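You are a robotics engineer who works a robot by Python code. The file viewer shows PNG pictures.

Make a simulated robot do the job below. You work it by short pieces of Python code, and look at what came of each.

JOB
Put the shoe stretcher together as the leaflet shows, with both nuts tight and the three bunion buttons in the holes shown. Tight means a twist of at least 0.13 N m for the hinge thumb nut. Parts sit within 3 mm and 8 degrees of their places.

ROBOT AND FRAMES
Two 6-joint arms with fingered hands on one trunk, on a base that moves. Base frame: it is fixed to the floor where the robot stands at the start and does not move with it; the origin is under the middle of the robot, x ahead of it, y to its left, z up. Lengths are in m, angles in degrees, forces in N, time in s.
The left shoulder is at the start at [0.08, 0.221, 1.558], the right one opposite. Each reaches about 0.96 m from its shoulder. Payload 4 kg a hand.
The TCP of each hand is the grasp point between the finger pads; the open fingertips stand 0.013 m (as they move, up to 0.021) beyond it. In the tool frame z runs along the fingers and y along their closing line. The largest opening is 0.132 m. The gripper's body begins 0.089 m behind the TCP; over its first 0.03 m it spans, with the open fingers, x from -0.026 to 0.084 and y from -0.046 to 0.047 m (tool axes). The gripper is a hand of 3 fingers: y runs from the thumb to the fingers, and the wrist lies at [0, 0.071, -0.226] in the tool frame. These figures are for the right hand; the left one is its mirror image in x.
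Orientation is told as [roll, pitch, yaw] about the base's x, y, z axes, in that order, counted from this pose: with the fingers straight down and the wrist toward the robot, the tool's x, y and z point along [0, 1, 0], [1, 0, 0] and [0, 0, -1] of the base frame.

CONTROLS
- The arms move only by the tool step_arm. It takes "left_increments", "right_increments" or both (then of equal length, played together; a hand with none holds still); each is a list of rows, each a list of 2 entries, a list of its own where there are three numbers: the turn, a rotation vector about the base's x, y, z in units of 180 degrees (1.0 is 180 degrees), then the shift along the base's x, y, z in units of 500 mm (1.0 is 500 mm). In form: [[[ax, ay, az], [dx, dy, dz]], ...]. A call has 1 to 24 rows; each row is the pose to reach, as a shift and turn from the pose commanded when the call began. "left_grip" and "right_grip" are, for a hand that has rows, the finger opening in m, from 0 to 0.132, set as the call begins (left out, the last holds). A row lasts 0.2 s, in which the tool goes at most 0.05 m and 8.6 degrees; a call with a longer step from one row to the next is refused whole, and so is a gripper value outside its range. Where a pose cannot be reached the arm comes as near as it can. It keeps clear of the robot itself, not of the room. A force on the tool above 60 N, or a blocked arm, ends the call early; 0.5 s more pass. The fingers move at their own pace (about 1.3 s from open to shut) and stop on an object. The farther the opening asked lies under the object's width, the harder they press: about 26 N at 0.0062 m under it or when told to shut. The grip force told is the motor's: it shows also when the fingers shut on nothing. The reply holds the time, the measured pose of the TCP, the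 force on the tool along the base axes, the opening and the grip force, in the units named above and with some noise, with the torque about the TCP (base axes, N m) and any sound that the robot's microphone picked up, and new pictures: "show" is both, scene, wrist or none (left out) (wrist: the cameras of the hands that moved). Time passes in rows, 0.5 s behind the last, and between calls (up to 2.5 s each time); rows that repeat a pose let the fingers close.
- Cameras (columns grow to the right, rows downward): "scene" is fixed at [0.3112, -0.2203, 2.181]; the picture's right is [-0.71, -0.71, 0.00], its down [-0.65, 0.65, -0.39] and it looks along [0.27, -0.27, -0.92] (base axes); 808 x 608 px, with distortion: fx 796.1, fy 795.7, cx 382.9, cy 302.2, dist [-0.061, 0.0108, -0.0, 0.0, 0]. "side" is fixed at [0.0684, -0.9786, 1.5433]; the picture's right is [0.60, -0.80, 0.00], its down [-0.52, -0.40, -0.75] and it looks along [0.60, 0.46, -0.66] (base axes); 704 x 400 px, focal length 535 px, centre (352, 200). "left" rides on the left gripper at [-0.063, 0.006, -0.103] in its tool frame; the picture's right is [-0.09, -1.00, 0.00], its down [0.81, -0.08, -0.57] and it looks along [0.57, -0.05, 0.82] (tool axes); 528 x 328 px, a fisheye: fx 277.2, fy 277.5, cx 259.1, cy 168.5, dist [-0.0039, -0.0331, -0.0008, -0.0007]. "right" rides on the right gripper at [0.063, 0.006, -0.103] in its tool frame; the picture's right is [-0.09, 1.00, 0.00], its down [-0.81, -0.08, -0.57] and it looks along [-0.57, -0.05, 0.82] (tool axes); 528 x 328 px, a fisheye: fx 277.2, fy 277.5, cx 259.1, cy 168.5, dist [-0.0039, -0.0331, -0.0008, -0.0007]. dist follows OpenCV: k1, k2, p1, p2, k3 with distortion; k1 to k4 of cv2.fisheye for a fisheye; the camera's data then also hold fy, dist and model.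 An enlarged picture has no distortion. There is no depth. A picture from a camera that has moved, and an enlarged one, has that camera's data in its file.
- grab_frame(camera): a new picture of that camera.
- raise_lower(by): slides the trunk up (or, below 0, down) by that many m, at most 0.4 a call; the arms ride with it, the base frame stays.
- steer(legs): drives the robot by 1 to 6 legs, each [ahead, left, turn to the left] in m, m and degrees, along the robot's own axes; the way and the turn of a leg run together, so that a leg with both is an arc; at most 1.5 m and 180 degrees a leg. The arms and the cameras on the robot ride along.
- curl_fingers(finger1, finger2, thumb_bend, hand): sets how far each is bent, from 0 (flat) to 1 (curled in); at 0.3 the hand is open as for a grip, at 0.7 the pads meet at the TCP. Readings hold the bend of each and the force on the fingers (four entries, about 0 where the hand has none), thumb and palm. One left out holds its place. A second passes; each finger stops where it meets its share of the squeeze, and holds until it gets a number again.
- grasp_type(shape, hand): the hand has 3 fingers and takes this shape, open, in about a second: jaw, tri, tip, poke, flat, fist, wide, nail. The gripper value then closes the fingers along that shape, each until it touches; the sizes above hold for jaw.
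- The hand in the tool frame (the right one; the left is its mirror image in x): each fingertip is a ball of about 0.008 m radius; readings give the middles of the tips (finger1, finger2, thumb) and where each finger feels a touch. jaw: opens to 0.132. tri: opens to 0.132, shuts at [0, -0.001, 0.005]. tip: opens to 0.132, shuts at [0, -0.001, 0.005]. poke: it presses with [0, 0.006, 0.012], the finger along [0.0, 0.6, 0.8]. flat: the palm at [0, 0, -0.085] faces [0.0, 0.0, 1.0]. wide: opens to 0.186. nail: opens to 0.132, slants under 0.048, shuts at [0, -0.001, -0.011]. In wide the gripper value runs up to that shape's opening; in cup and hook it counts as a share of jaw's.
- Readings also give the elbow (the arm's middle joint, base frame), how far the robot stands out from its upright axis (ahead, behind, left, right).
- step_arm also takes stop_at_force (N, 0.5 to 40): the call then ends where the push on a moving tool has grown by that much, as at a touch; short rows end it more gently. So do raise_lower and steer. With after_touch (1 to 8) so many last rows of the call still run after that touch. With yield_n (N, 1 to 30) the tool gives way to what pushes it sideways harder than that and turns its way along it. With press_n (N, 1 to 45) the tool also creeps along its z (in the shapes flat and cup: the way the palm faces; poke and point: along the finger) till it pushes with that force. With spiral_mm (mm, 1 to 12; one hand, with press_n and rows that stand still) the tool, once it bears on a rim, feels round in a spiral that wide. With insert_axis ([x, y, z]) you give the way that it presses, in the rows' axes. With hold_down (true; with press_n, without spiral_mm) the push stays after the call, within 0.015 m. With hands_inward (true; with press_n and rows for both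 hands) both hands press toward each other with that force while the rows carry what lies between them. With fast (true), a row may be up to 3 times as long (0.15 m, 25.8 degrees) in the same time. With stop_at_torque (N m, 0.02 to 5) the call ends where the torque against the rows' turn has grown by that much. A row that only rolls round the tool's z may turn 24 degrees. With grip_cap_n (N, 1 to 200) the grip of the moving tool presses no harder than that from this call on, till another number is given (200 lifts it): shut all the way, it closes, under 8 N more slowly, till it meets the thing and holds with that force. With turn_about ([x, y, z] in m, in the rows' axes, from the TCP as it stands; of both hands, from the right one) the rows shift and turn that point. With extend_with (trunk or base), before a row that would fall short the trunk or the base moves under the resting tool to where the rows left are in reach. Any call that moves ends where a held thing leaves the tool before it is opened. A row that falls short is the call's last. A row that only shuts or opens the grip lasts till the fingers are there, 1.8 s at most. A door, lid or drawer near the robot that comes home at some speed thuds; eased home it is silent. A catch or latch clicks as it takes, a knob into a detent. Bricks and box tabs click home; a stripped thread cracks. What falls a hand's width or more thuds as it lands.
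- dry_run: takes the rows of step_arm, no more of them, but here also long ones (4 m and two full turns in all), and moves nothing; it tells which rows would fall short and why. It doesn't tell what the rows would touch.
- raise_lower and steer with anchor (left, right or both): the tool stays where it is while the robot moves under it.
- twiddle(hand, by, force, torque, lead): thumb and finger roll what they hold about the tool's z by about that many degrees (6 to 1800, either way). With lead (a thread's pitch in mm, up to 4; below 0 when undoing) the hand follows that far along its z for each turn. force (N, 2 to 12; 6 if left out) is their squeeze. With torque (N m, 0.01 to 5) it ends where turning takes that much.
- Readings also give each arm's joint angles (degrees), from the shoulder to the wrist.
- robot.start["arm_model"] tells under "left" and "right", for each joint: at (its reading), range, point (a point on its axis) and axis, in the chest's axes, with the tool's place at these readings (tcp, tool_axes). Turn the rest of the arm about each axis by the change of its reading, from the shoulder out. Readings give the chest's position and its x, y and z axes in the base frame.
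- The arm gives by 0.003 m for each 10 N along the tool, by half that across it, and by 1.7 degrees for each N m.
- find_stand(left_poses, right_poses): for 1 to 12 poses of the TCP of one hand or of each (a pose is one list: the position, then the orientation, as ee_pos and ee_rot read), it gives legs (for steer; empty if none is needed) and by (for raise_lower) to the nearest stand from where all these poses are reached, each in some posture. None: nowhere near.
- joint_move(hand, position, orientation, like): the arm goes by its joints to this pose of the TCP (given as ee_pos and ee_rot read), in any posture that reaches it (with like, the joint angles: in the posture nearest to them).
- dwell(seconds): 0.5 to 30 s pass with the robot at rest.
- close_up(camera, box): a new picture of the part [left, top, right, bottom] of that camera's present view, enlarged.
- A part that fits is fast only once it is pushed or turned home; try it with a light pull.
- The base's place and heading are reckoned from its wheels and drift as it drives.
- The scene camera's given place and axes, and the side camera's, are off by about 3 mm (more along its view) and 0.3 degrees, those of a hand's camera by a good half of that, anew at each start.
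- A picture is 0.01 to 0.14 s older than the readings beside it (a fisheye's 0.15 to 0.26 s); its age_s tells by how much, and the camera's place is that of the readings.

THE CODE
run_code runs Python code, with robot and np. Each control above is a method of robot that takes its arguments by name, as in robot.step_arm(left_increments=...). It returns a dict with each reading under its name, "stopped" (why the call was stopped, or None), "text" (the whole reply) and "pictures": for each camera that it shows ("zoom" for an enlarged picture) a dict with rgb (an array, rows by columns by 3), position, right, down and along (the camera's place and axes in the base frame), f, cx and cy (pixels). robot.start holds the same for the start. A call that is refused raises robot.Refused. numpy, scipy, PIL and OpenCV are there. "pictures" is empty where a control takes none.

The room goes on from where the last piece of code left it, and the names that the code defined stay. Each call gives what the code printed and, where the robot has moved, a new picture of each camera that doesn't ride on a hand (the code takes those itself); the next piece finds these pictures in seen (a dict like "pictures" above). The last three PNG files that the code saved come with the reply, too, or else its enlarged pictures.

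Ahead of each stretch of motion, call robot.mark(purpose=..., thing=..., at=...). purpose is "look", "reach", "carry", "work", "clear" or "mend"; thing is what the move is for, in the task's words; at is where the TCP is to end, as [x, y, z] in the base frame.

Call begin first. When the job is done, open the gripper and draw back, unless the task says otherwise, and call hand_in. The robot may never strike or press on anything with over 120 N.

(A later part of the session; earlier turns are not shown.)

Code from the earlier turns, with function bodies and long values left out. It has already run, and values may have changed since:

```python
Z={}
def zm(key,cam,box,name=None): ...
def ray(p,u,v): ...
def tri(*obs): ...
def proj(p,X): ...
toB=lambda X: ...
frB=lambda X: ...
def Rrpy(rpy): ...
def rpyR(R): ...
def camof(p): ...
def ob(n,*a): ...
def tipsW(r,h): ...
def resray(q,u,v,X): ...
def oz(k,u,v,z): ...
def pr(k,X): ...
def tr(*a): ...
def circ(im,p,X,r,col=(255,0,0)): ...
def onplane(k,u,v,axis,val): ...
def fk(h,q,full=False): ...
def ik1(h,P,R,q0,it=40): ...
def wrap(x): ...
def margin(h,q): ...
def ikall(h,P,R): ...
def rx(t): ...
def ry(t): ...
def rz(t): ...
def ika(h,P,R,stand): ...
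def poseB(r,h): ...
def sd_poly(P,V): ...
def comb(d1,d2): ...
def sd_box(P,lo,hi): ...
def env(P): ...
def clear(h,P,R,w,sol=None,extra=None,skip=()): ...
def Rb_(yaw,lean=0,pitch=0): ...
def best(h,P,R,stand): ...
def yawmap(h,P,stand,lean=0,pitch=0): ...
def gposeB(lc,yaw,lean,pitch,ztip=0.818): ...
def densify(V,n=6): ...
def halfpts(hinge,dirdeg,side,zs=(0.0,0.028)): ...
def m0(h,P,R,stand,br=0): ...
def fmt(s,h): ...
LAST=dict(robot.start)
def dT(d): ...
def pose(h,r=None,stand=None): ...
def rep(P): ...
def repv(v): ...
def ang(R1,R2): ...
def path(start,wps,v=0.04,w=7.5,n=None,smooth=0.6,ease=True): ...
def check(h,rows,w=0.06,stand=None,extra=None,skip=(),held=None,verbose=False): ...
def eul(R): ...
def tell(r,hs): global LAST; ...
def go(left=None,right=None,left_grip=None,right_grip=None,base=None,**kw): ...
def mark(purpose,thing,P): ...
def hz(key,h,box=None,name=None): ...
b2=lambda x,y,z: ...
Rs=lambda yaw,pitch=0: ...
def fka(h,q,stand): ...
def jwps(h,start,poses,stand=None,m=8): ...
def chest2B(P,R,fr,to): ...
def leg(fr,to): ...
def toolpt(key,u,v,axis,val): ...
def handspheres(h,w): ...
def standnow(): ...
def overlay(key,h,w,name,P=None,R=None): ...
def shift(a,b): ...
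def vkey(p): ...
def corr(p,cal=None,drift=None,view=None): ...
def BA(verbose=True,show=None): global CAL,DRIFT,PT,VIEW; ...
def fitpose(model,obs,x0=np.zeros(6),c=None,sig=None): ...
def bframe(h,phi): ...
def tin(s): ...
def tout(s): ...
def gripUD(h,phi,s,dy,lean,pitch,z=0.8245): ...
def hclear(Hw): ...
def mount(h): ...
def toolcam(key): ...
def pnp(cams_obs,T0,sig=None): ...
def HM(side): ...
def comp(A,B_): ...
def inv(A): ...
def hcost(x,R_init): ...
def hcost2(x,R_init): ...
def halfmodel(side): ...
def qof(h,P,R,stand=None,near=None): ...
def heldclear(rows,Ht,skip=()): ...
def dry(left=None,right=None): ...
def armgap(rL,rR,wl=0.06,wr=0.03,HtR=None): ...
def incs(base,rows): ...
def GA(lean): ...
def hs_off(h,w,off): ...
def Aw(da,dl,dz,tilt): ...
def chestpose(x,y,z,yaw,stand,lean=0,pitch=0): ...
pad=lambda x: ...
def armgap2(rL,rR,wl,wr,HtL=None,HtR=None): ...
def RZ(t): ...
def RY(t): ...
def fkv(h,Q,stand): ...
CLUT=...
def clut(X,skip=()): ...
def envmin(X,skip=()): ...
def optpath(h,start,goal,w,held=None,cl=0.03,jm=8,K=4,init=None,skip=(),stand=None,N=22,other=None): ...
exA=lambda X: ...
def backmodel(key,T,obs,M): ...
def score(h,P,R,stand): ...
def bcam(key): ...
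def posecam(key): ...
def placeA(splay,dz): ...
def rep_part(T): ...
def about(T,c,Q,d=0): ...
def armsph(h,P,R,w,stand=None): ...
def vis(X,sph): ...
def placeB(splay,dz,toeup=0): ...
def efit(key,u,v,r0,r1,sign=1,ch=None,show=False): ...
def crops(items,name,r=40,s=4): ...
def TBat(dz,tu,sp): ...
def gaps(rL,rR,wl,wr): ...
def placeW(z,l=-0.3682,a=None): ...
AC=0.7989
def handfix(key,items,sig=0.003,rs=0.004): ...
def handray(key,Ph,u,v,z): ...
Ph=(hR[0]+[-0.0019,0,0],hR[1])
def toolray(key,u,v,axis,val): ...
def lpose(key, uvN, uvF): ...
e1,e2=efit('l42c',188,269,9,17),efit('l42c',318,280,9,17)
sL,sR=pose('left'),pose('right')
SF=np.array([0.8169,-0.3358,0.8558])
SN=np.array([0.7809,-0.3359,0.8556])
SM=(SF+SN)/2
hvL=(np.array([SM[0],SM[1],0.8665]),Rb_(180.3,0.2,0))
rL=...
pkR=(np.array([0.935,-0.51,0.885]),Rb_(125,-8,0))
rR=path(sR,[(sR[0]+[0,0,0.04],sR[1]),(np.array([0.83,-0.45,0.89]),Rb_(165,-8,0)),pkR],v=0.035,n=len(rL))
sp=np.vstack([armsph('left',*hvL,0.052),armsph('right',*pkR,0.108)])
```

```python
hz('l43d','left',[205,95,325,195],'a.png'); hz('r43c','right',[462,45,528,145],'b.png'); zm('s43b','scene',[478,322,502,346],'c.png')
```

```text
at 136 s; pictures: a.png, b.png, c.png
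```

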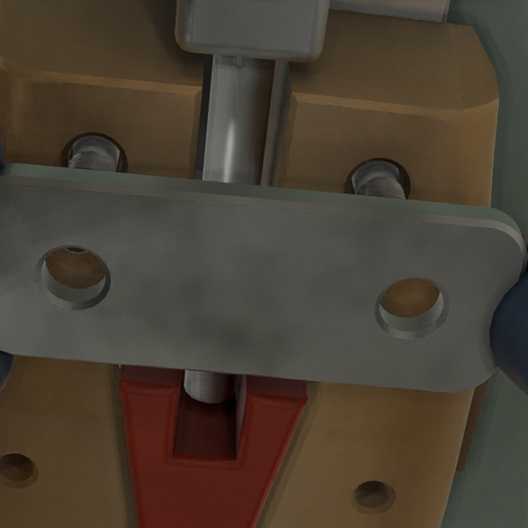

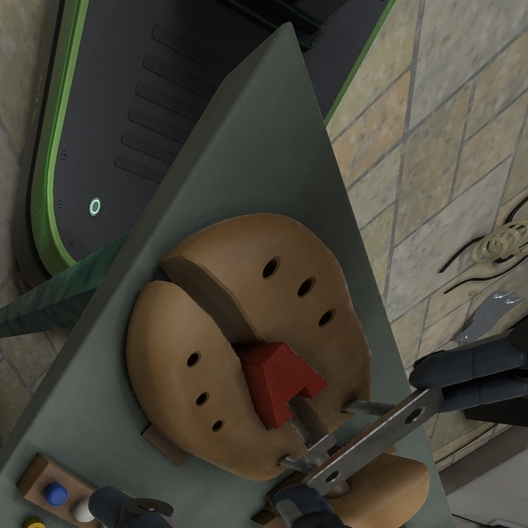

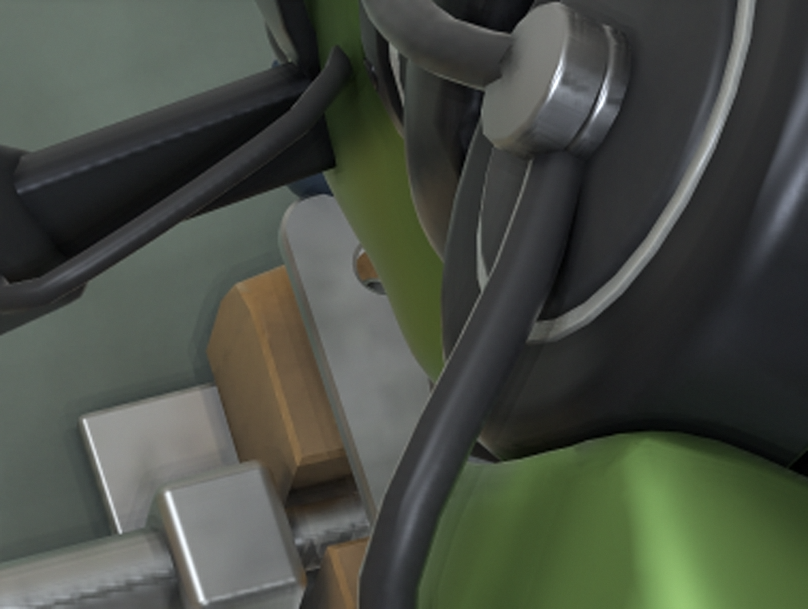

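```python
LM={}
LM['pF']=oz('s43',105,249,0.803); LM['pN']=oz('s43',193,524,0.803)
LM['hF']=oz('s41',177,261,0.8382); LM['hN']=oz('s41',224,404,0.8382)
for k,(u,v) in {'A1':(394,357),'A2':(379,264),'A3':(393,148),'B1':(654,339),'B2':(653,241),'B3':(617,127)}.items(): LM[k]=handray('r41',Ph,u/2,v/2,0.8306)+[0.0002,0,0]
LM['pin']=toB(PT['pin']) if 'pin' in PT else np.array([0.909,-0.4545,0.835])
print(LM)
hL=handfix('l43c',[(LM['pF'],357,89),(LM['pN'],156,69),(LM['hN'],181,211),(LM['hF'],315,223),(LM['B1'],144,358),(LM['B2'],151,409),(LM['B3'],169,453),(LM['A1'],312,371),(LM['A2'],294,419),(LM['A3'],267,459),(LM['pin'],485,505)])
hR=handfix('r43c',[(LM['B1'],327,317),(LM['B2'],306,286),(LM['B3'],270,266),(LM['A1'],218,425),(LM['A2'],202,399),(LM['A3'],194,359),(LM['pin'],57,497),(LM['hN'],346,407),(LM['hF'],283,461)])
def hcam(key,Ph):
    t=toolcam(key); t['position']=Ph[0]+Ph[1]@t['position']
    for k in ('right','down','along'): t[k]=Ph[1]@t[k]
    return t
cl,cr=hcam('l43d',hL),hcam('r43c',hR)
print(efit('l43d',74,277,30,42),efit('l43d',412,307,30,42))
print('N',tri((cl,74,277),(cr,413,415)),'F',tri((cl,412,307),(cr,333,476)),'F3',tri((cl,412,307),(cr,333,476),(bcam('s43b'),377,266)))
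print('SN top in r',proj(cr,SN[None]),'SF top',proj(cr,SF[None]),'in l',proj(cl,SN[None]),proj(cl,SF[None]),proj(cl,np.array([LM['hN'],LM['hF']])))
```

```text
{'pF': array([ 0.8284, -0.3078,  0.803 ]), 'pN': array([ 0.7696, -0.3076,  0.803 ]), 'hF': array([ 0.8165, -0.3361,  0.8382]), 'hN': array([ 0.7815, -0.336 ,  0.8382]), 'A1': array([ 0.8273, -0.3928,  0.8306]), 'A2': array([ 0.8246, -0.4167,  0.8306]), 'A3': array([ 0.8169, -0.4397,  0.8306]), 'B1': array([ 0.7705, -0.3922,  0.8306]), 'B2': array([ 0.7719, -0.4166,  0.8306]), 'B3': array([ 0.7787, -0.4396,  0.8306]), 'pin': array([ 0.9085, -0.455 ,  0.8352])}
pnp rms 0.38 mm, sd [0.1 0.1 0.2] [0.1 0.1 0. ]
left hand at [ 0.8001 -0.3361  0.8696] yaw -179.5 lean -0.4 pitch -0.6 reading [ 0.8    -0.3349  0.8676] yaw -179.6 lean 0.3 pitch -0.0 diff [ 0.1 -1.1  2. ]
pnp rms 0.40 mm, sd [0.3 0.2 0.4] [0.1 0.1 0.1]
right hand at [ 0.9376 -0.5089  0.8804] yaw 126.3 lean -8.2 pitch 1.4 reading [ 0.9348 -0.5101  0.8847] yaw 125.2 lean -7.7 pitch 0.6 diff [ 2.8  1.2 -4.2]
(71.6, 277.8, 65.2, 77.2, 0.42) (411.5, 309.0, 61.9, 76.2, 0.66)
N (array([ 0.7817, -0.337 ,  0.865 ]), [0.3, 0.3]) F (array([ 0.8175, -0.337 ,  0.8657]), [0.02, 0.02]) F3 (array([ 0.8174, -0.3361,  0.8656]), [0.79, 0.34, 0.87])
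SN top in r [[390.52   410.6743]] SF top [[314.5289 469.9217]] in l [[ 77.7712 224.6149]] [[396.5622 251.5917]] [[ 96.4925 159.5172]
 [375.4209 185.157 ]]
at 136 s; pictures: none, as the robot has not moved
```

```python
sL=pose('left'); d0=np.array([-0.0007,0.0009,0])
rows=[(sL[0]+d0+[0,0,-z],sL[1]) for z in (0.002,0.004,0.006,0.008,0.0105,0.014,0.018,0.021,0.0235)]
r=go(left=rows,stop_at_force=2.5,base={'left':sL})
print(pose('left')[0]-sL[0])
hz('l44d','left',[190,80,340,210],'a.png'); hz('r44c','right',[462,45,528,145],'b.png'); zm('s44','scene',[465,315,535,380],'c.png')
```

```text
left t=138.6 [ 0.7977 -0.3346  0.8474] yaw -179.6 lean 0.2 pitch 0.1 F [ 0.5 -0.3 -0.7] M [-0.01  0.06 -0.01] w 0.0518 g 10.1 ff [5.2, 4.7, 0.0, 0.0, 9.6, 0.0] q [-55.1, 10.2, 0.0, 85.4, -24.1, -63.0, -140.6]
STOPPED: stopped in row 9 (left hand): the force on the tool changed by as much as was asked; the commanded pose now lies on the row's line, as far along as the tool got
  > left joints allow a turn about the tool's z of: [20.0, -100.0]
  > stopped in row 9 (left hand): the force on the tool changed by as much as was asked; the commanded pose now lies on the row's line, as far along as the tool got
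[-0.0023  0.0003 -0.0202]
at 139 s; pictures: scene, side, a.png, b.png, c.png
```

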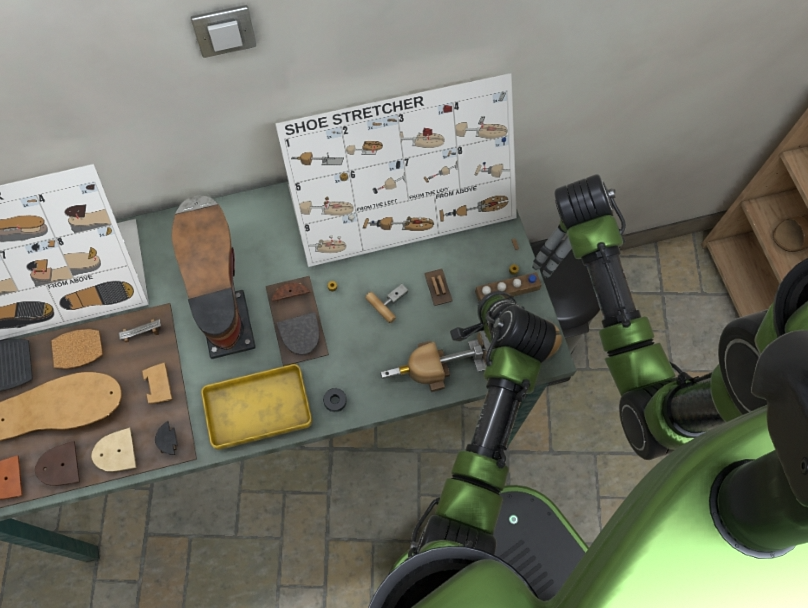

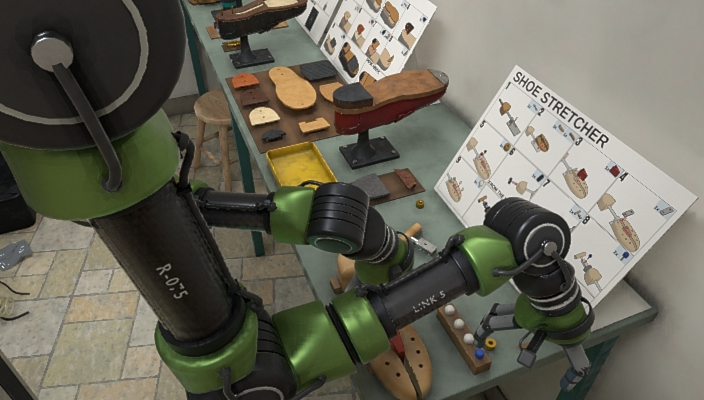

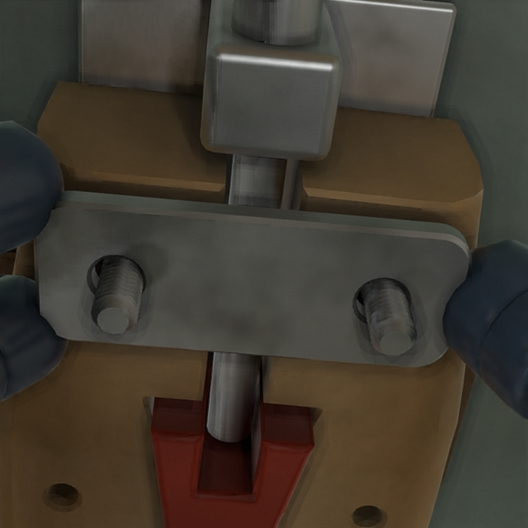

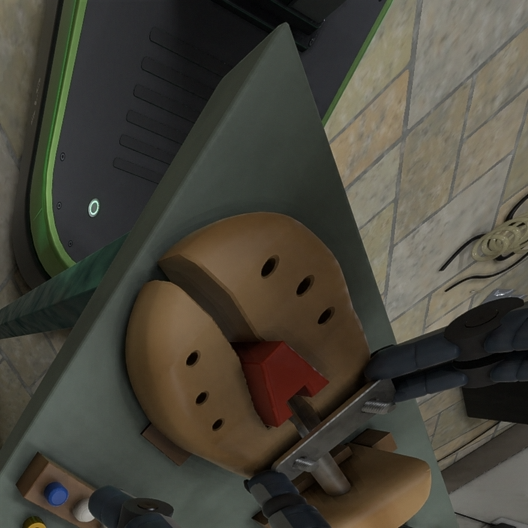

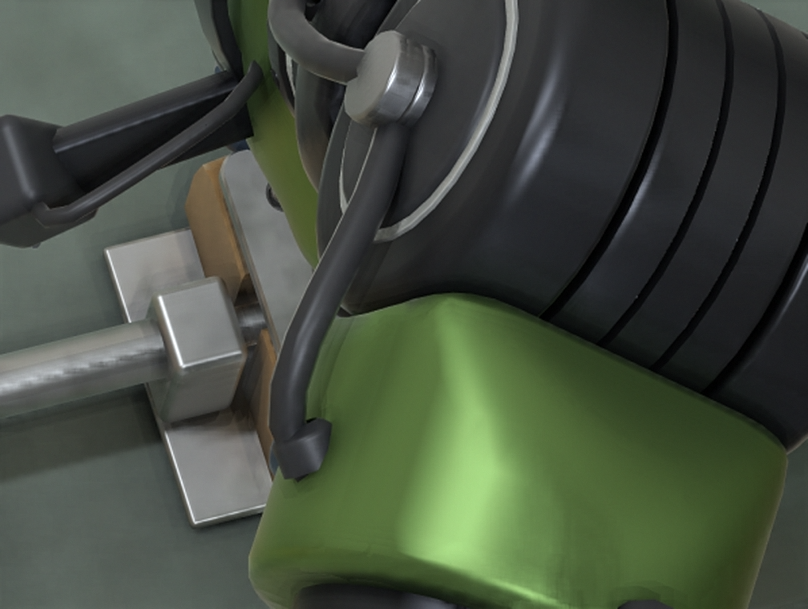

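```python
sL=pose('left')
mark('clear','link plate',sL[0]+[0,0,0.03])
go(left=[sL],left_grip=0.066,base={'left':sL})
mark('reach','thumb nut',[0.946,-0.4345,0.814])
r=tell(robot.grasp_type(shape='tip',hand='right'),['right']); print(r['text'])
hz('l45d','left',[190,80,340,210],'a.png'); hz('r45','right',None,'b.png'); zm('d45','side',[480,290,620,400],'c.png')
```

```text
left t=139.8 [ 0.7986 -0.3353  0.8484] yaw -179.6 lean 0.2 pitch -0.0 F [-0.3  1.1 -0.8] M [0.05 0.01 0.  ] w 0.0656 g 0.0 ff [0.0, 0.1, 0.1, 0.1, 0.0, 0.1] q [-55.1, 10.1, 0.0, 85.4, -24.1, -62.9, -140.6]
  > left joints allow a turn about the tool's z of: [20.0, -100.0]
right t=140.7 [ 0.9349 -0.51    0.8849] yaw 125.3 lean -7.7 pitch 0.7 F [ 0.1 -0.1  0.7] M [-0.02 -0.01 -0.03] w 0.1322 g 0.0 ff [0.0, 0.0, 0.0, 0.0, 0.0, 0.1] q [19.0, 0.7, 0.0, 104.2, -25.7, -83.0, -123.6]
time: 140.7
left_ee_pos: [0.5212, -0.6952, 0.8488]
left_ee_rot: [0.2, 0.0, 149.9]
left_force: [0.0, 0.0, 0.0]
left_moment: [-0.01, 0.01, 0.04]
left_gripper_width: 0.0656
left_grasp_force: 0.0
left_shape: jaw
left_bend: [0.5, 0.5, 0.5]
left_finger forces: [0.0, 0.1, 0.0, 0.0, 0.0, 0.0]
left_fingertips: [[-0.0129, 0.0402, 0.0061], [0.0124, 0.0409, 0.005], [0.0, -0.0423, 0.0044]]
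left_joint angles: [-55.1, 10.2, 0.0, 85.4, -24.1, -62.9, -140.6]
left_elbow: [0.313, -0.3436, 1.0801]
right_ee_pos: [0.5499, -0.9148, 0.8852]
right_ee_rot: [-3.9, -6.7, 94.8]
right_force: [0.0, -0.1, 0.7]
right_moment: [-0.02, 0.0, -0.03]
right_gripper_width: 0.1322
right_grasp_force: 0.0
right_shape: tip
right_bend: [0.29, 0.29, 0.28]
right_finger forces: [0.0, 0.0, 0.0, 0.0, 0.0, 0.1]
right_fingertips: [[0.0124, 0.0735, 0.0043], [-0.0123, 0.0743, 0.0053], [0.0, -0.0749, 0.0032]]
right_joint angles: [19.0, 0.7, 0.0, 104.2, -25.7, -83.0, -123.6]
right_elbow: [0.2313, -0.7077, 1.0668]
trunk travel left (down, up): [-0.695, 0.145]
robot x, y, heading: [0.1538, -0.4606, -9.9]
stands out: [0.51, 0.29, 0.319, 0.47]
chest position: [0.1546, -0.4584, 1.4424]
chest axes: [[0.9858, -0.1678, -0.0017], [0.1678, 0.9858, 0.0011], [0.0015, -0.0014, 1.0]]
at 141 s; pictures: scene, side, a.png, b.png, c.png
```

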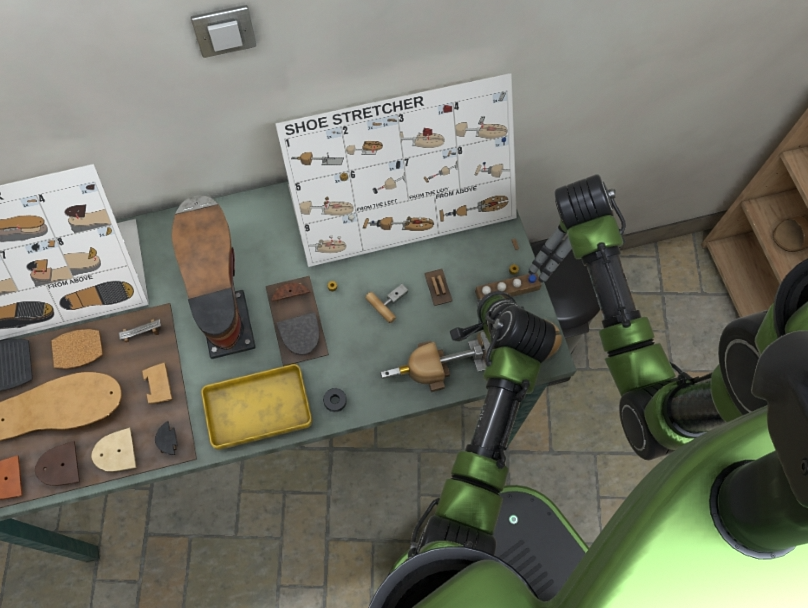

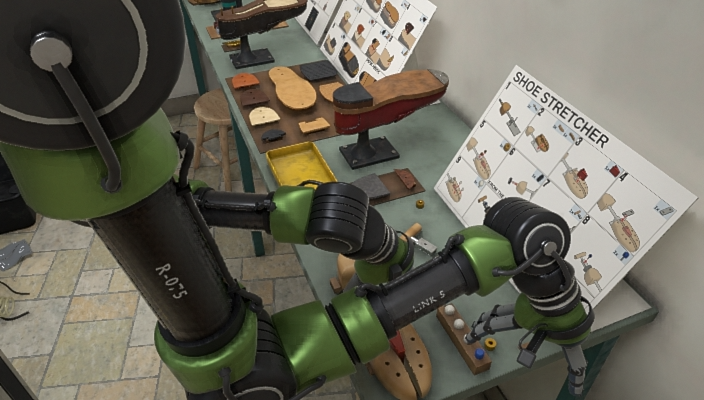

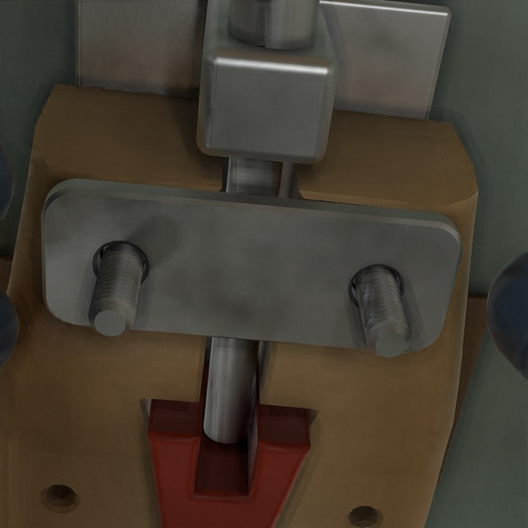

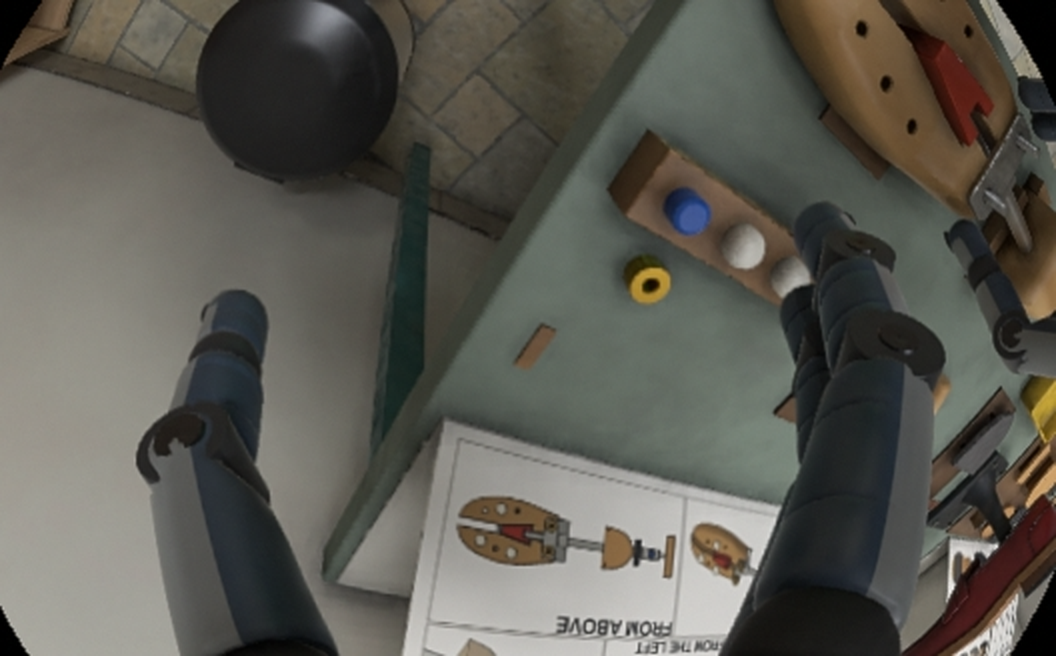

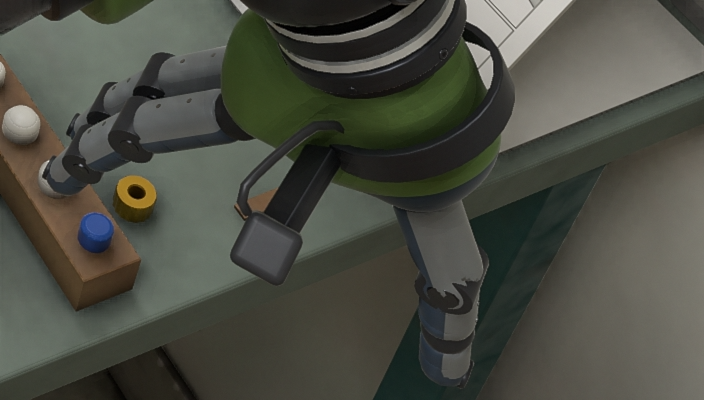

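```python
zm('n2s','scene',[490,252,546,294],'a.png'); zm('n2d','side',[455,325,515,375],'b.png'); zm('n1s','scene',[318,273,350,297],'c.png'); zm('n1d','side',[405,193,435,213])
def yell(key):
    im=Z[key]['rgb'].astype(int); m=(im[...,0]-im[...,2]>60)&(im[...,1]-im[...,2]>45)&(im[...,0]-im[...,1]<50); ys,xs=np.nonzero(m); return xs.min(),xs.max(),ys.min(),ys.max()
for k in ('n2s','n2d','n1s','n1d'): print(k,yell(k),pr(k,toB(PT['nut2' if k[1]=='2' else 'nut1'])))
print(toB(PT['nut1']),toB(PT['nut2']))
```

```text
n2s (np.int64(285), np.int64(412), np.int64(182), np.int64(298)) [[350.27   236.5898]]
n2d (np.int64(354), np.int64(440), np.int64(106), np.int64(180)) [[397.7777 141.4119]]
n1s (np.int64(310), np.int64(444), np.int64(246), np.int64(371)) [[377.6227 305.167 ]]
n1d (np.int64(291), np.int64(421), np.int64(149), np.int64(263)) [[356.2919 188.6614]]
[ 0.9998 -0.0909  0.8115] [ 0.9457 -0.435   0.8114]
at 141 s; pictures: a.png, b.png, c.png
```

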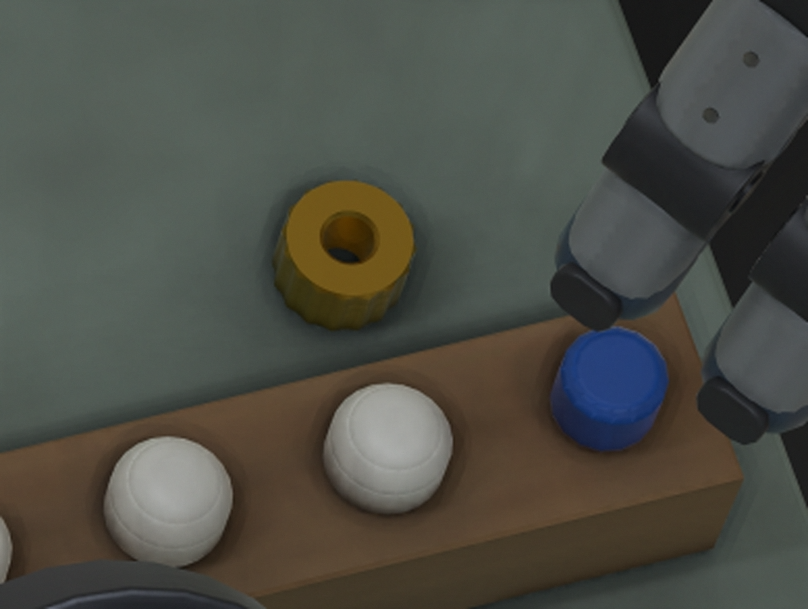

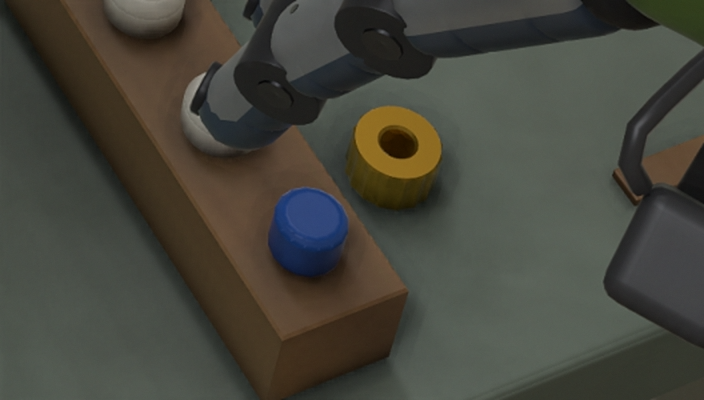

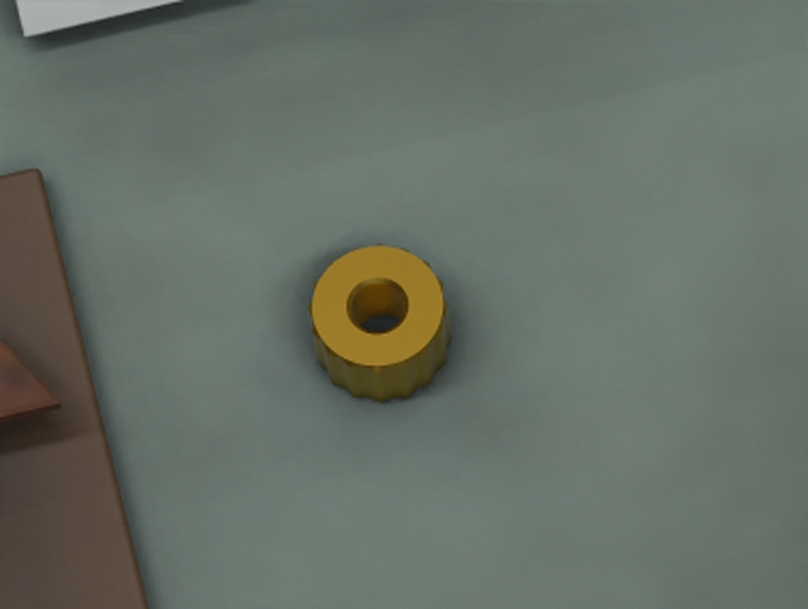

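```python
N1=np.array([0.9998,-0.0909,0.8115]); N2=np.array([0.9457,-0.435,0.8114])
print(tr('n2s',349,237,'n2d',398,142),tr('n2s',741,479,'n2d',281,339),oz('n2s',675,295,0.823),oz('n2d',407,292,0.823))
CLUT['link']=([0.913,-0.304,0.79],[0.984,-0.266,0.815]); CLUT['studs']=([0.769,-0.347,0.79],[0.829,-0.325,0.856])
sL,sR=pose('left'),pose('right')
hvL=(N1+[0,0,0.018],Rb_(200)); hvR=(N2+[0,0,0.020],Rb_(83))
rL=path(sL,[(sL[0]+[0,0,0.03],sL[1]),(np.array([0.83,-0.29,0.90]),Rb_(184,0,-3)),(np.array([0.96,-0.125,0.875]),Rb_(198,0,-5)),(hvL[0]+[-0.004,0,0.018],Rb_(200,0,-2)),hvL],v=0.037,smooth=0.5)
rR=path(sR,[(np.array([0.944,-0.46,0.878]),Rb_(98,-3,0)),(hvR[0]+[0,0,0.02],Rb_(85)),hvR],v=0.03,n=len(rL))
check('left',rL,0.036,extra=clut,skip=('studs','half')); check('right',rR,0.036,extra=clut)
print(gaps(rL,rR,0.036,0.036)); print(np.hstack([np.array([p for p,_ in rL]),np.array([p for p,_ in rR])]).round(3))
check('left',[(N1+[0,0,0.003],Rb_(200))],0.036,extra=clut,skip=('table',)); check('right',[(N2+[0,0,0.003],Rb_(83))],0.036,extra=clut,skip=('table',))
dry(rL,rR)
```

```text
(array([ 0.9459, -0.4349,  0.811 ]), [0.01, 0.01]) (array([ 0.8947, -0.4698,  0.8234]), [0.1, 0.1]) [ 0.9221 -0.4702  0.823 ] [ 0.9226 -0.47    0.823 ]
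left 12 rows; margin 24, min elbow 41, max dq 11, clearance (0.017, 'table', 16, 11) end q [ -24.   37.   41.  -22.  -42. -145.]
right 12 rows; margin 9, min elbow 79, max dq 5, clearance (0.0044, 'rack', 16, 10) end q [   4.   13.   79.  -38. -106.  -73.]
[0.062 0.072 0.089 0.102 0.115 0.121 0.124 0.13  0.136 0.142 0.146 0.147]
[[ 0.8   -0.333  0.866  0.936 -0.506  0.884]
 [ 0.812 -0.316  0.887  0.937 -0.498  0.883]
 [ 0.831 -0.29   0.896  0.938 -0.49   0.882]
 [ 0.852 -0.262  0.896  0.94  -0.482  0.881]
 [ 0.873 -0.235  0.892  0.941 -0.475  0.88 ]
 [ 0.895 -0.208  0.888  0.943 -0.467  0.878]
 [ 0.917 -0.18   0.883  0.944 -0.459  0.874]
 [ 0.938 -0.153  0.879  0.945 -0.451  0.868]
 [ 0.96  -0.127  0.872  0.945 -0.444  0.859]
 [ 0.981 -0.105  0.858  0.945 -0.438  0.848]
 [ 0.995 -0.094  0.841  0.946 -0.436  0.837]
 [ 1.    -0.091  0.83   0.946 -0.435  0.831]]
left 1 rows; margin 29, min elbow 35, max dq 0, clearance (0.0178, 'matR', 26, 0) end q [ -24.   39.   35.  -24.  -39. -143.]
right 1 rows; margin 11, min elbow 76, max dq 0, clearance (0.0044, 'rack', 14, 0) end q [   4.   13.   76.  -37. -104.  -71.]
every row is in reach
at 141 s; pictures: scene, side
```

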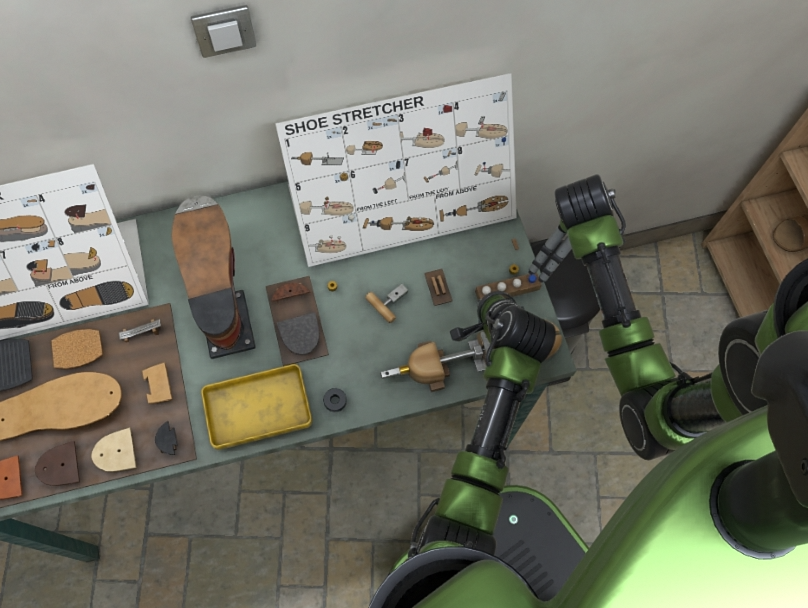

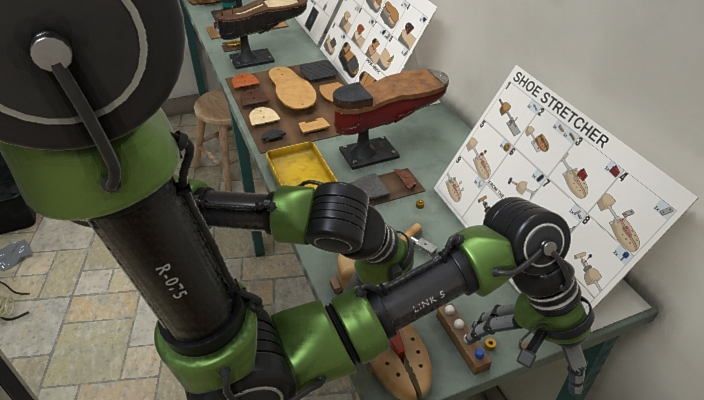

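```python
tell(robot.grasp_type(shape='tip',hand='left'),['left'])
hvR=(N2+[0.002,0,0.027],Rb_(83))
rR=path(sR,[(np.array([0.945,-0.46,0.878]),Rb_(98,-3,0)),(hvR[0]+[0,0,0.016],Rb_(85)),hvR],v=0.03,n=len(rL))
mark('reach','thumb nuts',N2+[0,0,0.003])
r=go(left=rL,right=rR,left_grip=0.034,right_grip=0.034,base={'left':sL,'right':sR})
print(LAST['left_fingertips'],LAST['right_fingertips'])
hz('l46','left',None,'a.png'); hz('r46','right',None,'b.png'); zm('s46','scene',[465,305,565,380],'c.png')
```

```text
left t=141.6 [ 0.7987 -0.3353  0.8485] yaw -179.6 lean 0.2 pitch -0.0 F [-0.1  0.   0.4] M [0.04 0.03 0.03] w 0.1296 g 0.0 ff [0.0, 0.1, 0.0, 0.1, 0.0, 0.0] q [-55.1, 10.1, 0.0, 85.4, -24.1, -62.9, -140.6]
left t=144.6 [ 0.9998 -0.0902  0.8292] yaw -160.3 lean 0.1 pitch 0.2 F [-0.4  0.2  0.3] M [-0.01  0.03  0.01] w 0.036 g 0.2 ff [0.0, 0.0, 0.0, 0.1, 0.1, 0.0] q [-24.0, 35.0, 0.0, 44.8, -20.9, -43.9, -146.6]
right t=144.6 [ 0.9489 -0.435   0.8377] yaw 82.9 lean -0.1 pitch 0.1 F [-0.8 -0.1  0.3] M [-0.01  0.    0.02] w 0.0344 g 0.1 ff [0.1, 0.0, 0.0, 0.0, 0.0, 0.1] q [4.6, 12.2, 0.0, 81.4, -38.1, -107.5, -74.0]
  > left joints allow a turn about the tool's z of: [10.0, -30.0]
  > right joints allow a turn about the tool's z of: [10.0, -100.0]
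[[-0.0122, 0.025, 0.0052], [0.012, 0.0247, 0.0052], [0.0002, -0.0261, 0.004]] [[0.0125, 0.0247, 0.0055], [-0.0121, 0.0243, 0.0058], [0.0001, -0.0249, 0.004]]
at 145 s; pictures: scene, side, a.png, b.png, c.png
```

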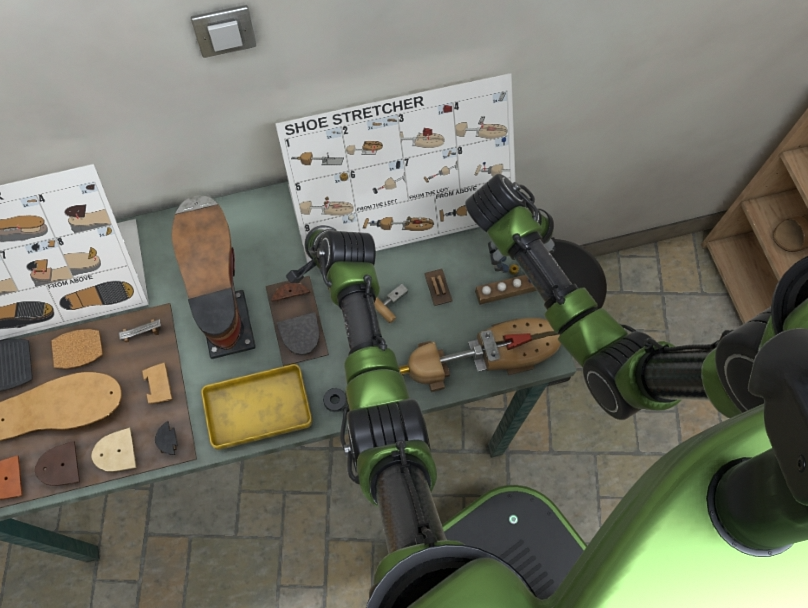

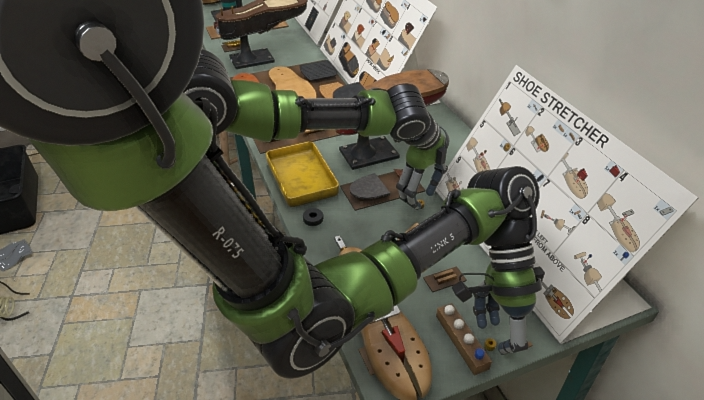

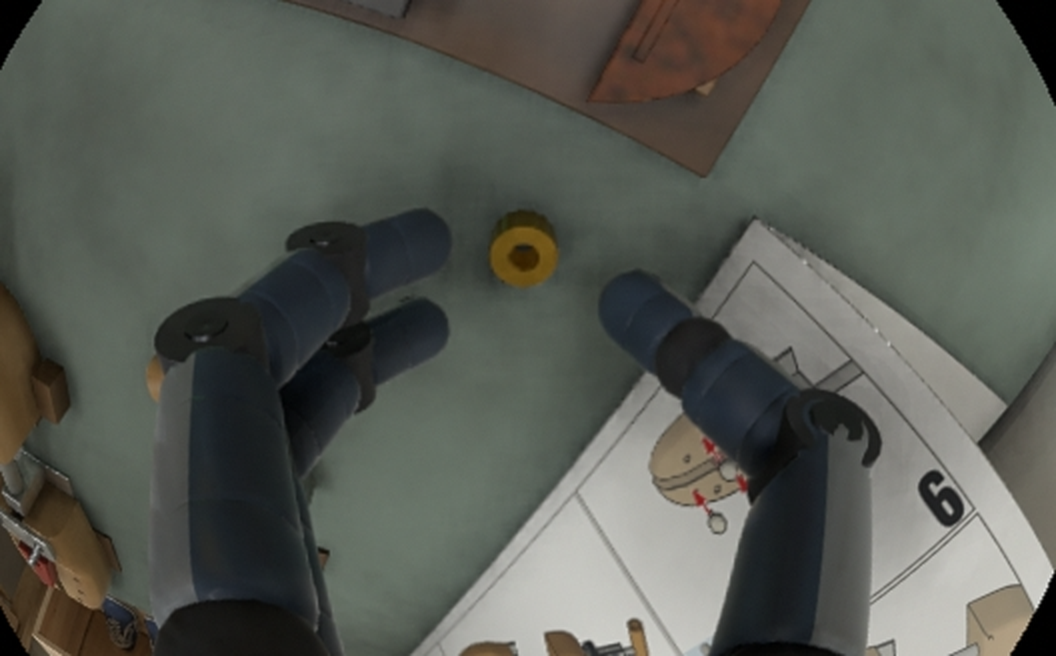

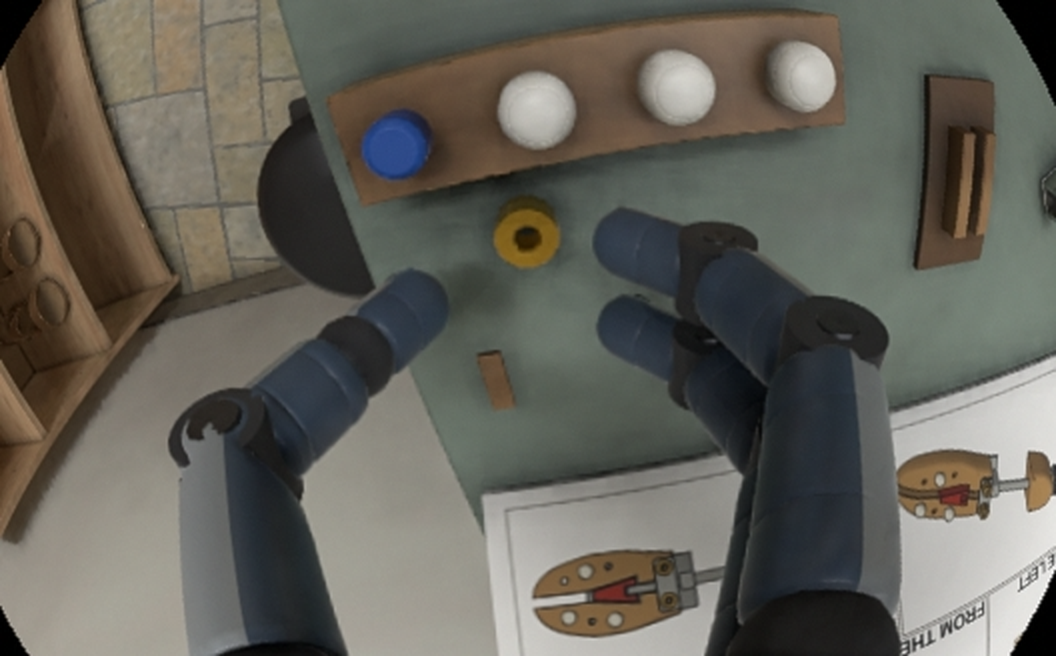

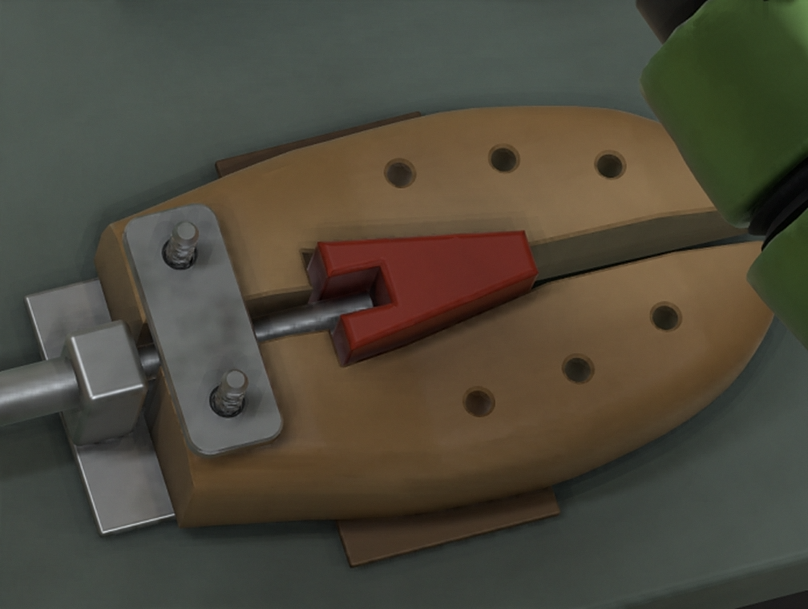

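```python
hz('l46c','left',[215,60,400,175],'a.png'); hz('r46c','right',[150,20,380,220],'b.png')
print([k for k in PT])
for k in ('b1','b2','b3'): LM[k]=toB(PT[k])
for k,(u,v) in {'A1':(400,173),'A2':(504,158),'A3':(610,164),'B1':(479,402),'B2':(578,368),'B3':(666,316)}.items():
    X=oz('s46',u,v,0.8306); print(k,X,LM[k],round((X[0]-AC)*1000,1)); LM[k]=X
```

```text
['pl_hf', 'pl_hn', 'pl_tf', 'pl_tn', 'studF', 'studN', 'pad1', 'pad2', 'nut1', 'w_tR', 'w_tL', 'w_bR', 'w_bL', 'h_hole', 'h_c1', 'h_c2', 'h_c3', 'h_c4', 'A3', 'A2', 'screw', 'shoeR', 'shoeL', 'ring', 'shank', 'mat', 'linkF', 'linkN', 'nut2', 'rack1', 'rack2', 'rack3', 'rack4', 'b1', 'b2', 'b3', 'pin', 'Bh', 'Bc', 'Bn', 'm2a', 'm2b', 'lf2b', 'lf2f', 'hl', 'lf2t', 'blk1', 'blk2', 'B1', 'B2', 'Bnb', 'Bni', 'Ah', 'A1', 'Ac', 'An', 'A23h', 'A23a', 'A23b', 'A23c', 'A28b', 'A28c', 'B28a', 'B28b', 'B28c', 'B28n', 'B23a', 'B23n']
A1 [ 0.8264 -0.3932  0.8306] [ 0.8273 -0.3928  0.8306] 27.5
A2 [ 0.8239 -0.4172  0.8306] [ 0.8246 -0.4167  0.8306] 25.0
A3 [ 0.8164 -0.44    0.8306] [ 0.8169 -0.4397  0.8306] 17.5
B1 [ 0.7698 -0.393   0.8306] [ 0.7705 -0.3922  0.8306] -29.1
B2 [ 0.7718 -0.417   0.8306] [ 0.7719 -0.4166  0.8306] -27.1
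B3 [ 0.7785 -0.4401  0.8306] [ 0.7787 -0.4396  0.8306] -20.4
at 145 s; pictures: a.png, b.png
```

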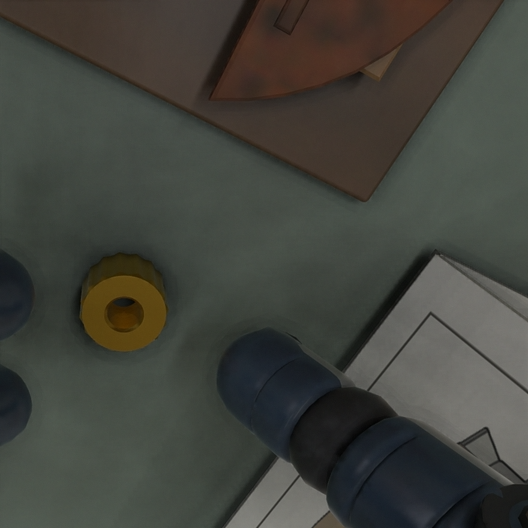

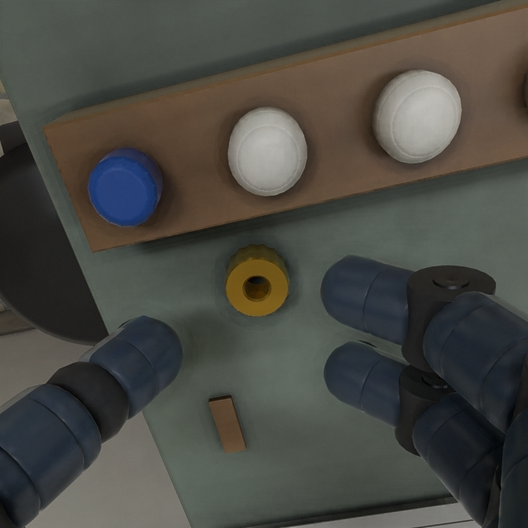

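```python
mc=oz('n1s',41,170,0.8035); lc=oz('n1s',24,36,0.8015); print(mc,lc,toB(PT['mat']))
hL=handfix('l46c',[(N1,123.5,313.5),(mc,368,200),(lc,438,254)],rs=0.003)
rk1=np.array([0.8947,-0.4698,0.8232]); rk2=np.array([0.9224,-0.4701,0.8232])
hR=handfix('r46c',[(np.array([0.9459,-0.4349,0.8112]),257.5,287),(LM['pin'],122,192),(LM['b3'],267.5,151),(LM['b2'],418,116),(rk1,45,129),(rk2,92,252)],rs=0.003)
print('nut in tool L',hL[1].T@(N1-hL[0]),'R',hR[1].T@(N2-hR[0]))
```

```text
[ 1.0331 -0.0535  0.8035] [ 1.0534 -0.0556  0.8015] [ 0.8692 -0.0529  0.8019]
pnp rms 0.23 mm, sd [0.2 0.2 0.4] [0.2 0.2 0.1]
left hand at [ 1.0008 -0.0926  0.8315] yaw -160.0 lean 0.0 pitch 0.2 reading [ 0.9998 -0.0902  0.8292] yaw -160.3 lean 0.1 pitch 0.2 diff [ 1.  -2.3  2.3]
pnp rms 0.20 mm, sd [0.1 0.1 0.3] [0.2 0.1 0.1]
right hand at [ 0.9485 -0.4384  0.8389] yaw 82.7 lean -0.2 pitch -0.0 reading [ 0.9489 -0.435   0.8377] yaw 82.9 lean -0.1 pitch 0.1 diff [-0.4 -3.4  1.3]
nut in tool L [-0.0019  0.0003  0.02  ] R [0.0032 0.0029 0.0275]
at 145 s; pictures: none, as the robot has not moved
```

```python
sL,sR=pose('left'),pose('right')
def tgt(Nn,Ph): return np.r_[(Nn-0.0024*Ph[1][:,1])[:2],0.8140]-Ph[0]
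dL,dR=tgt(N1,hL),tgt(np.array([0.9458,-0.435,0.8112]),hR); print(dL,dR)
prof=[(0.5,0.15),(0.9,0.35),(1,0.57),(1,0.78),(1,0.93),(1,1)]
rL=[(sL[0]+dL*[f,f,g],sL[1]) for f,g in prof]; rR=[(sR[0]+dR*[f,f,g],sR[1]) for f,g in prof]
r=go(left=rL,right=rR,stop_at_force=5,base={'left':sL,'right':sR})
hz('l47c','left',[190,60,400,200],'a.png'); hz('r47c','right',[150,20,380,220],'b.png')
```

```text
[ 0.0013  0.0025 -0.0175] [-0.003   0.001  -0.0249]
left t=146.5 [ 1.0007 -0.0876  0.8135] yaw -160.3 lean -0.0 pitch -0.0 F [-0.8  0.1  3.1] M [ 0.01 -0.05  0.02] w 0.0347 g 0.0 ff [0.0, 0.1, 0.1, 0.0, 3.8, 0.0] q [-23.7, 37.1, 0.0, 38.0, -22.7, -39.4, -144.4]
right t=146.5 [ 0.9451 -0.4347  0.8144] yaw 83.0 lean -0.3 pitch 0.0 F [-0.8  0.2  1.3] M [-0.01  0.01 -0.02] w 0.0348 g 0.1 ff [0.0, 0.5, 0.0, 0.0, 0.0, 0.0] q [4.3, 12.1, 0.0, 77.3, -37.3, -104.4, -71.2]
  > left joints allow a turn about the tool's z of: [10.0, -20.0]
  > right joints allow a turn about the tool's z of: [20.0, -100.0]
at 146 s; pictures: scene, side, a.png, b.png
```

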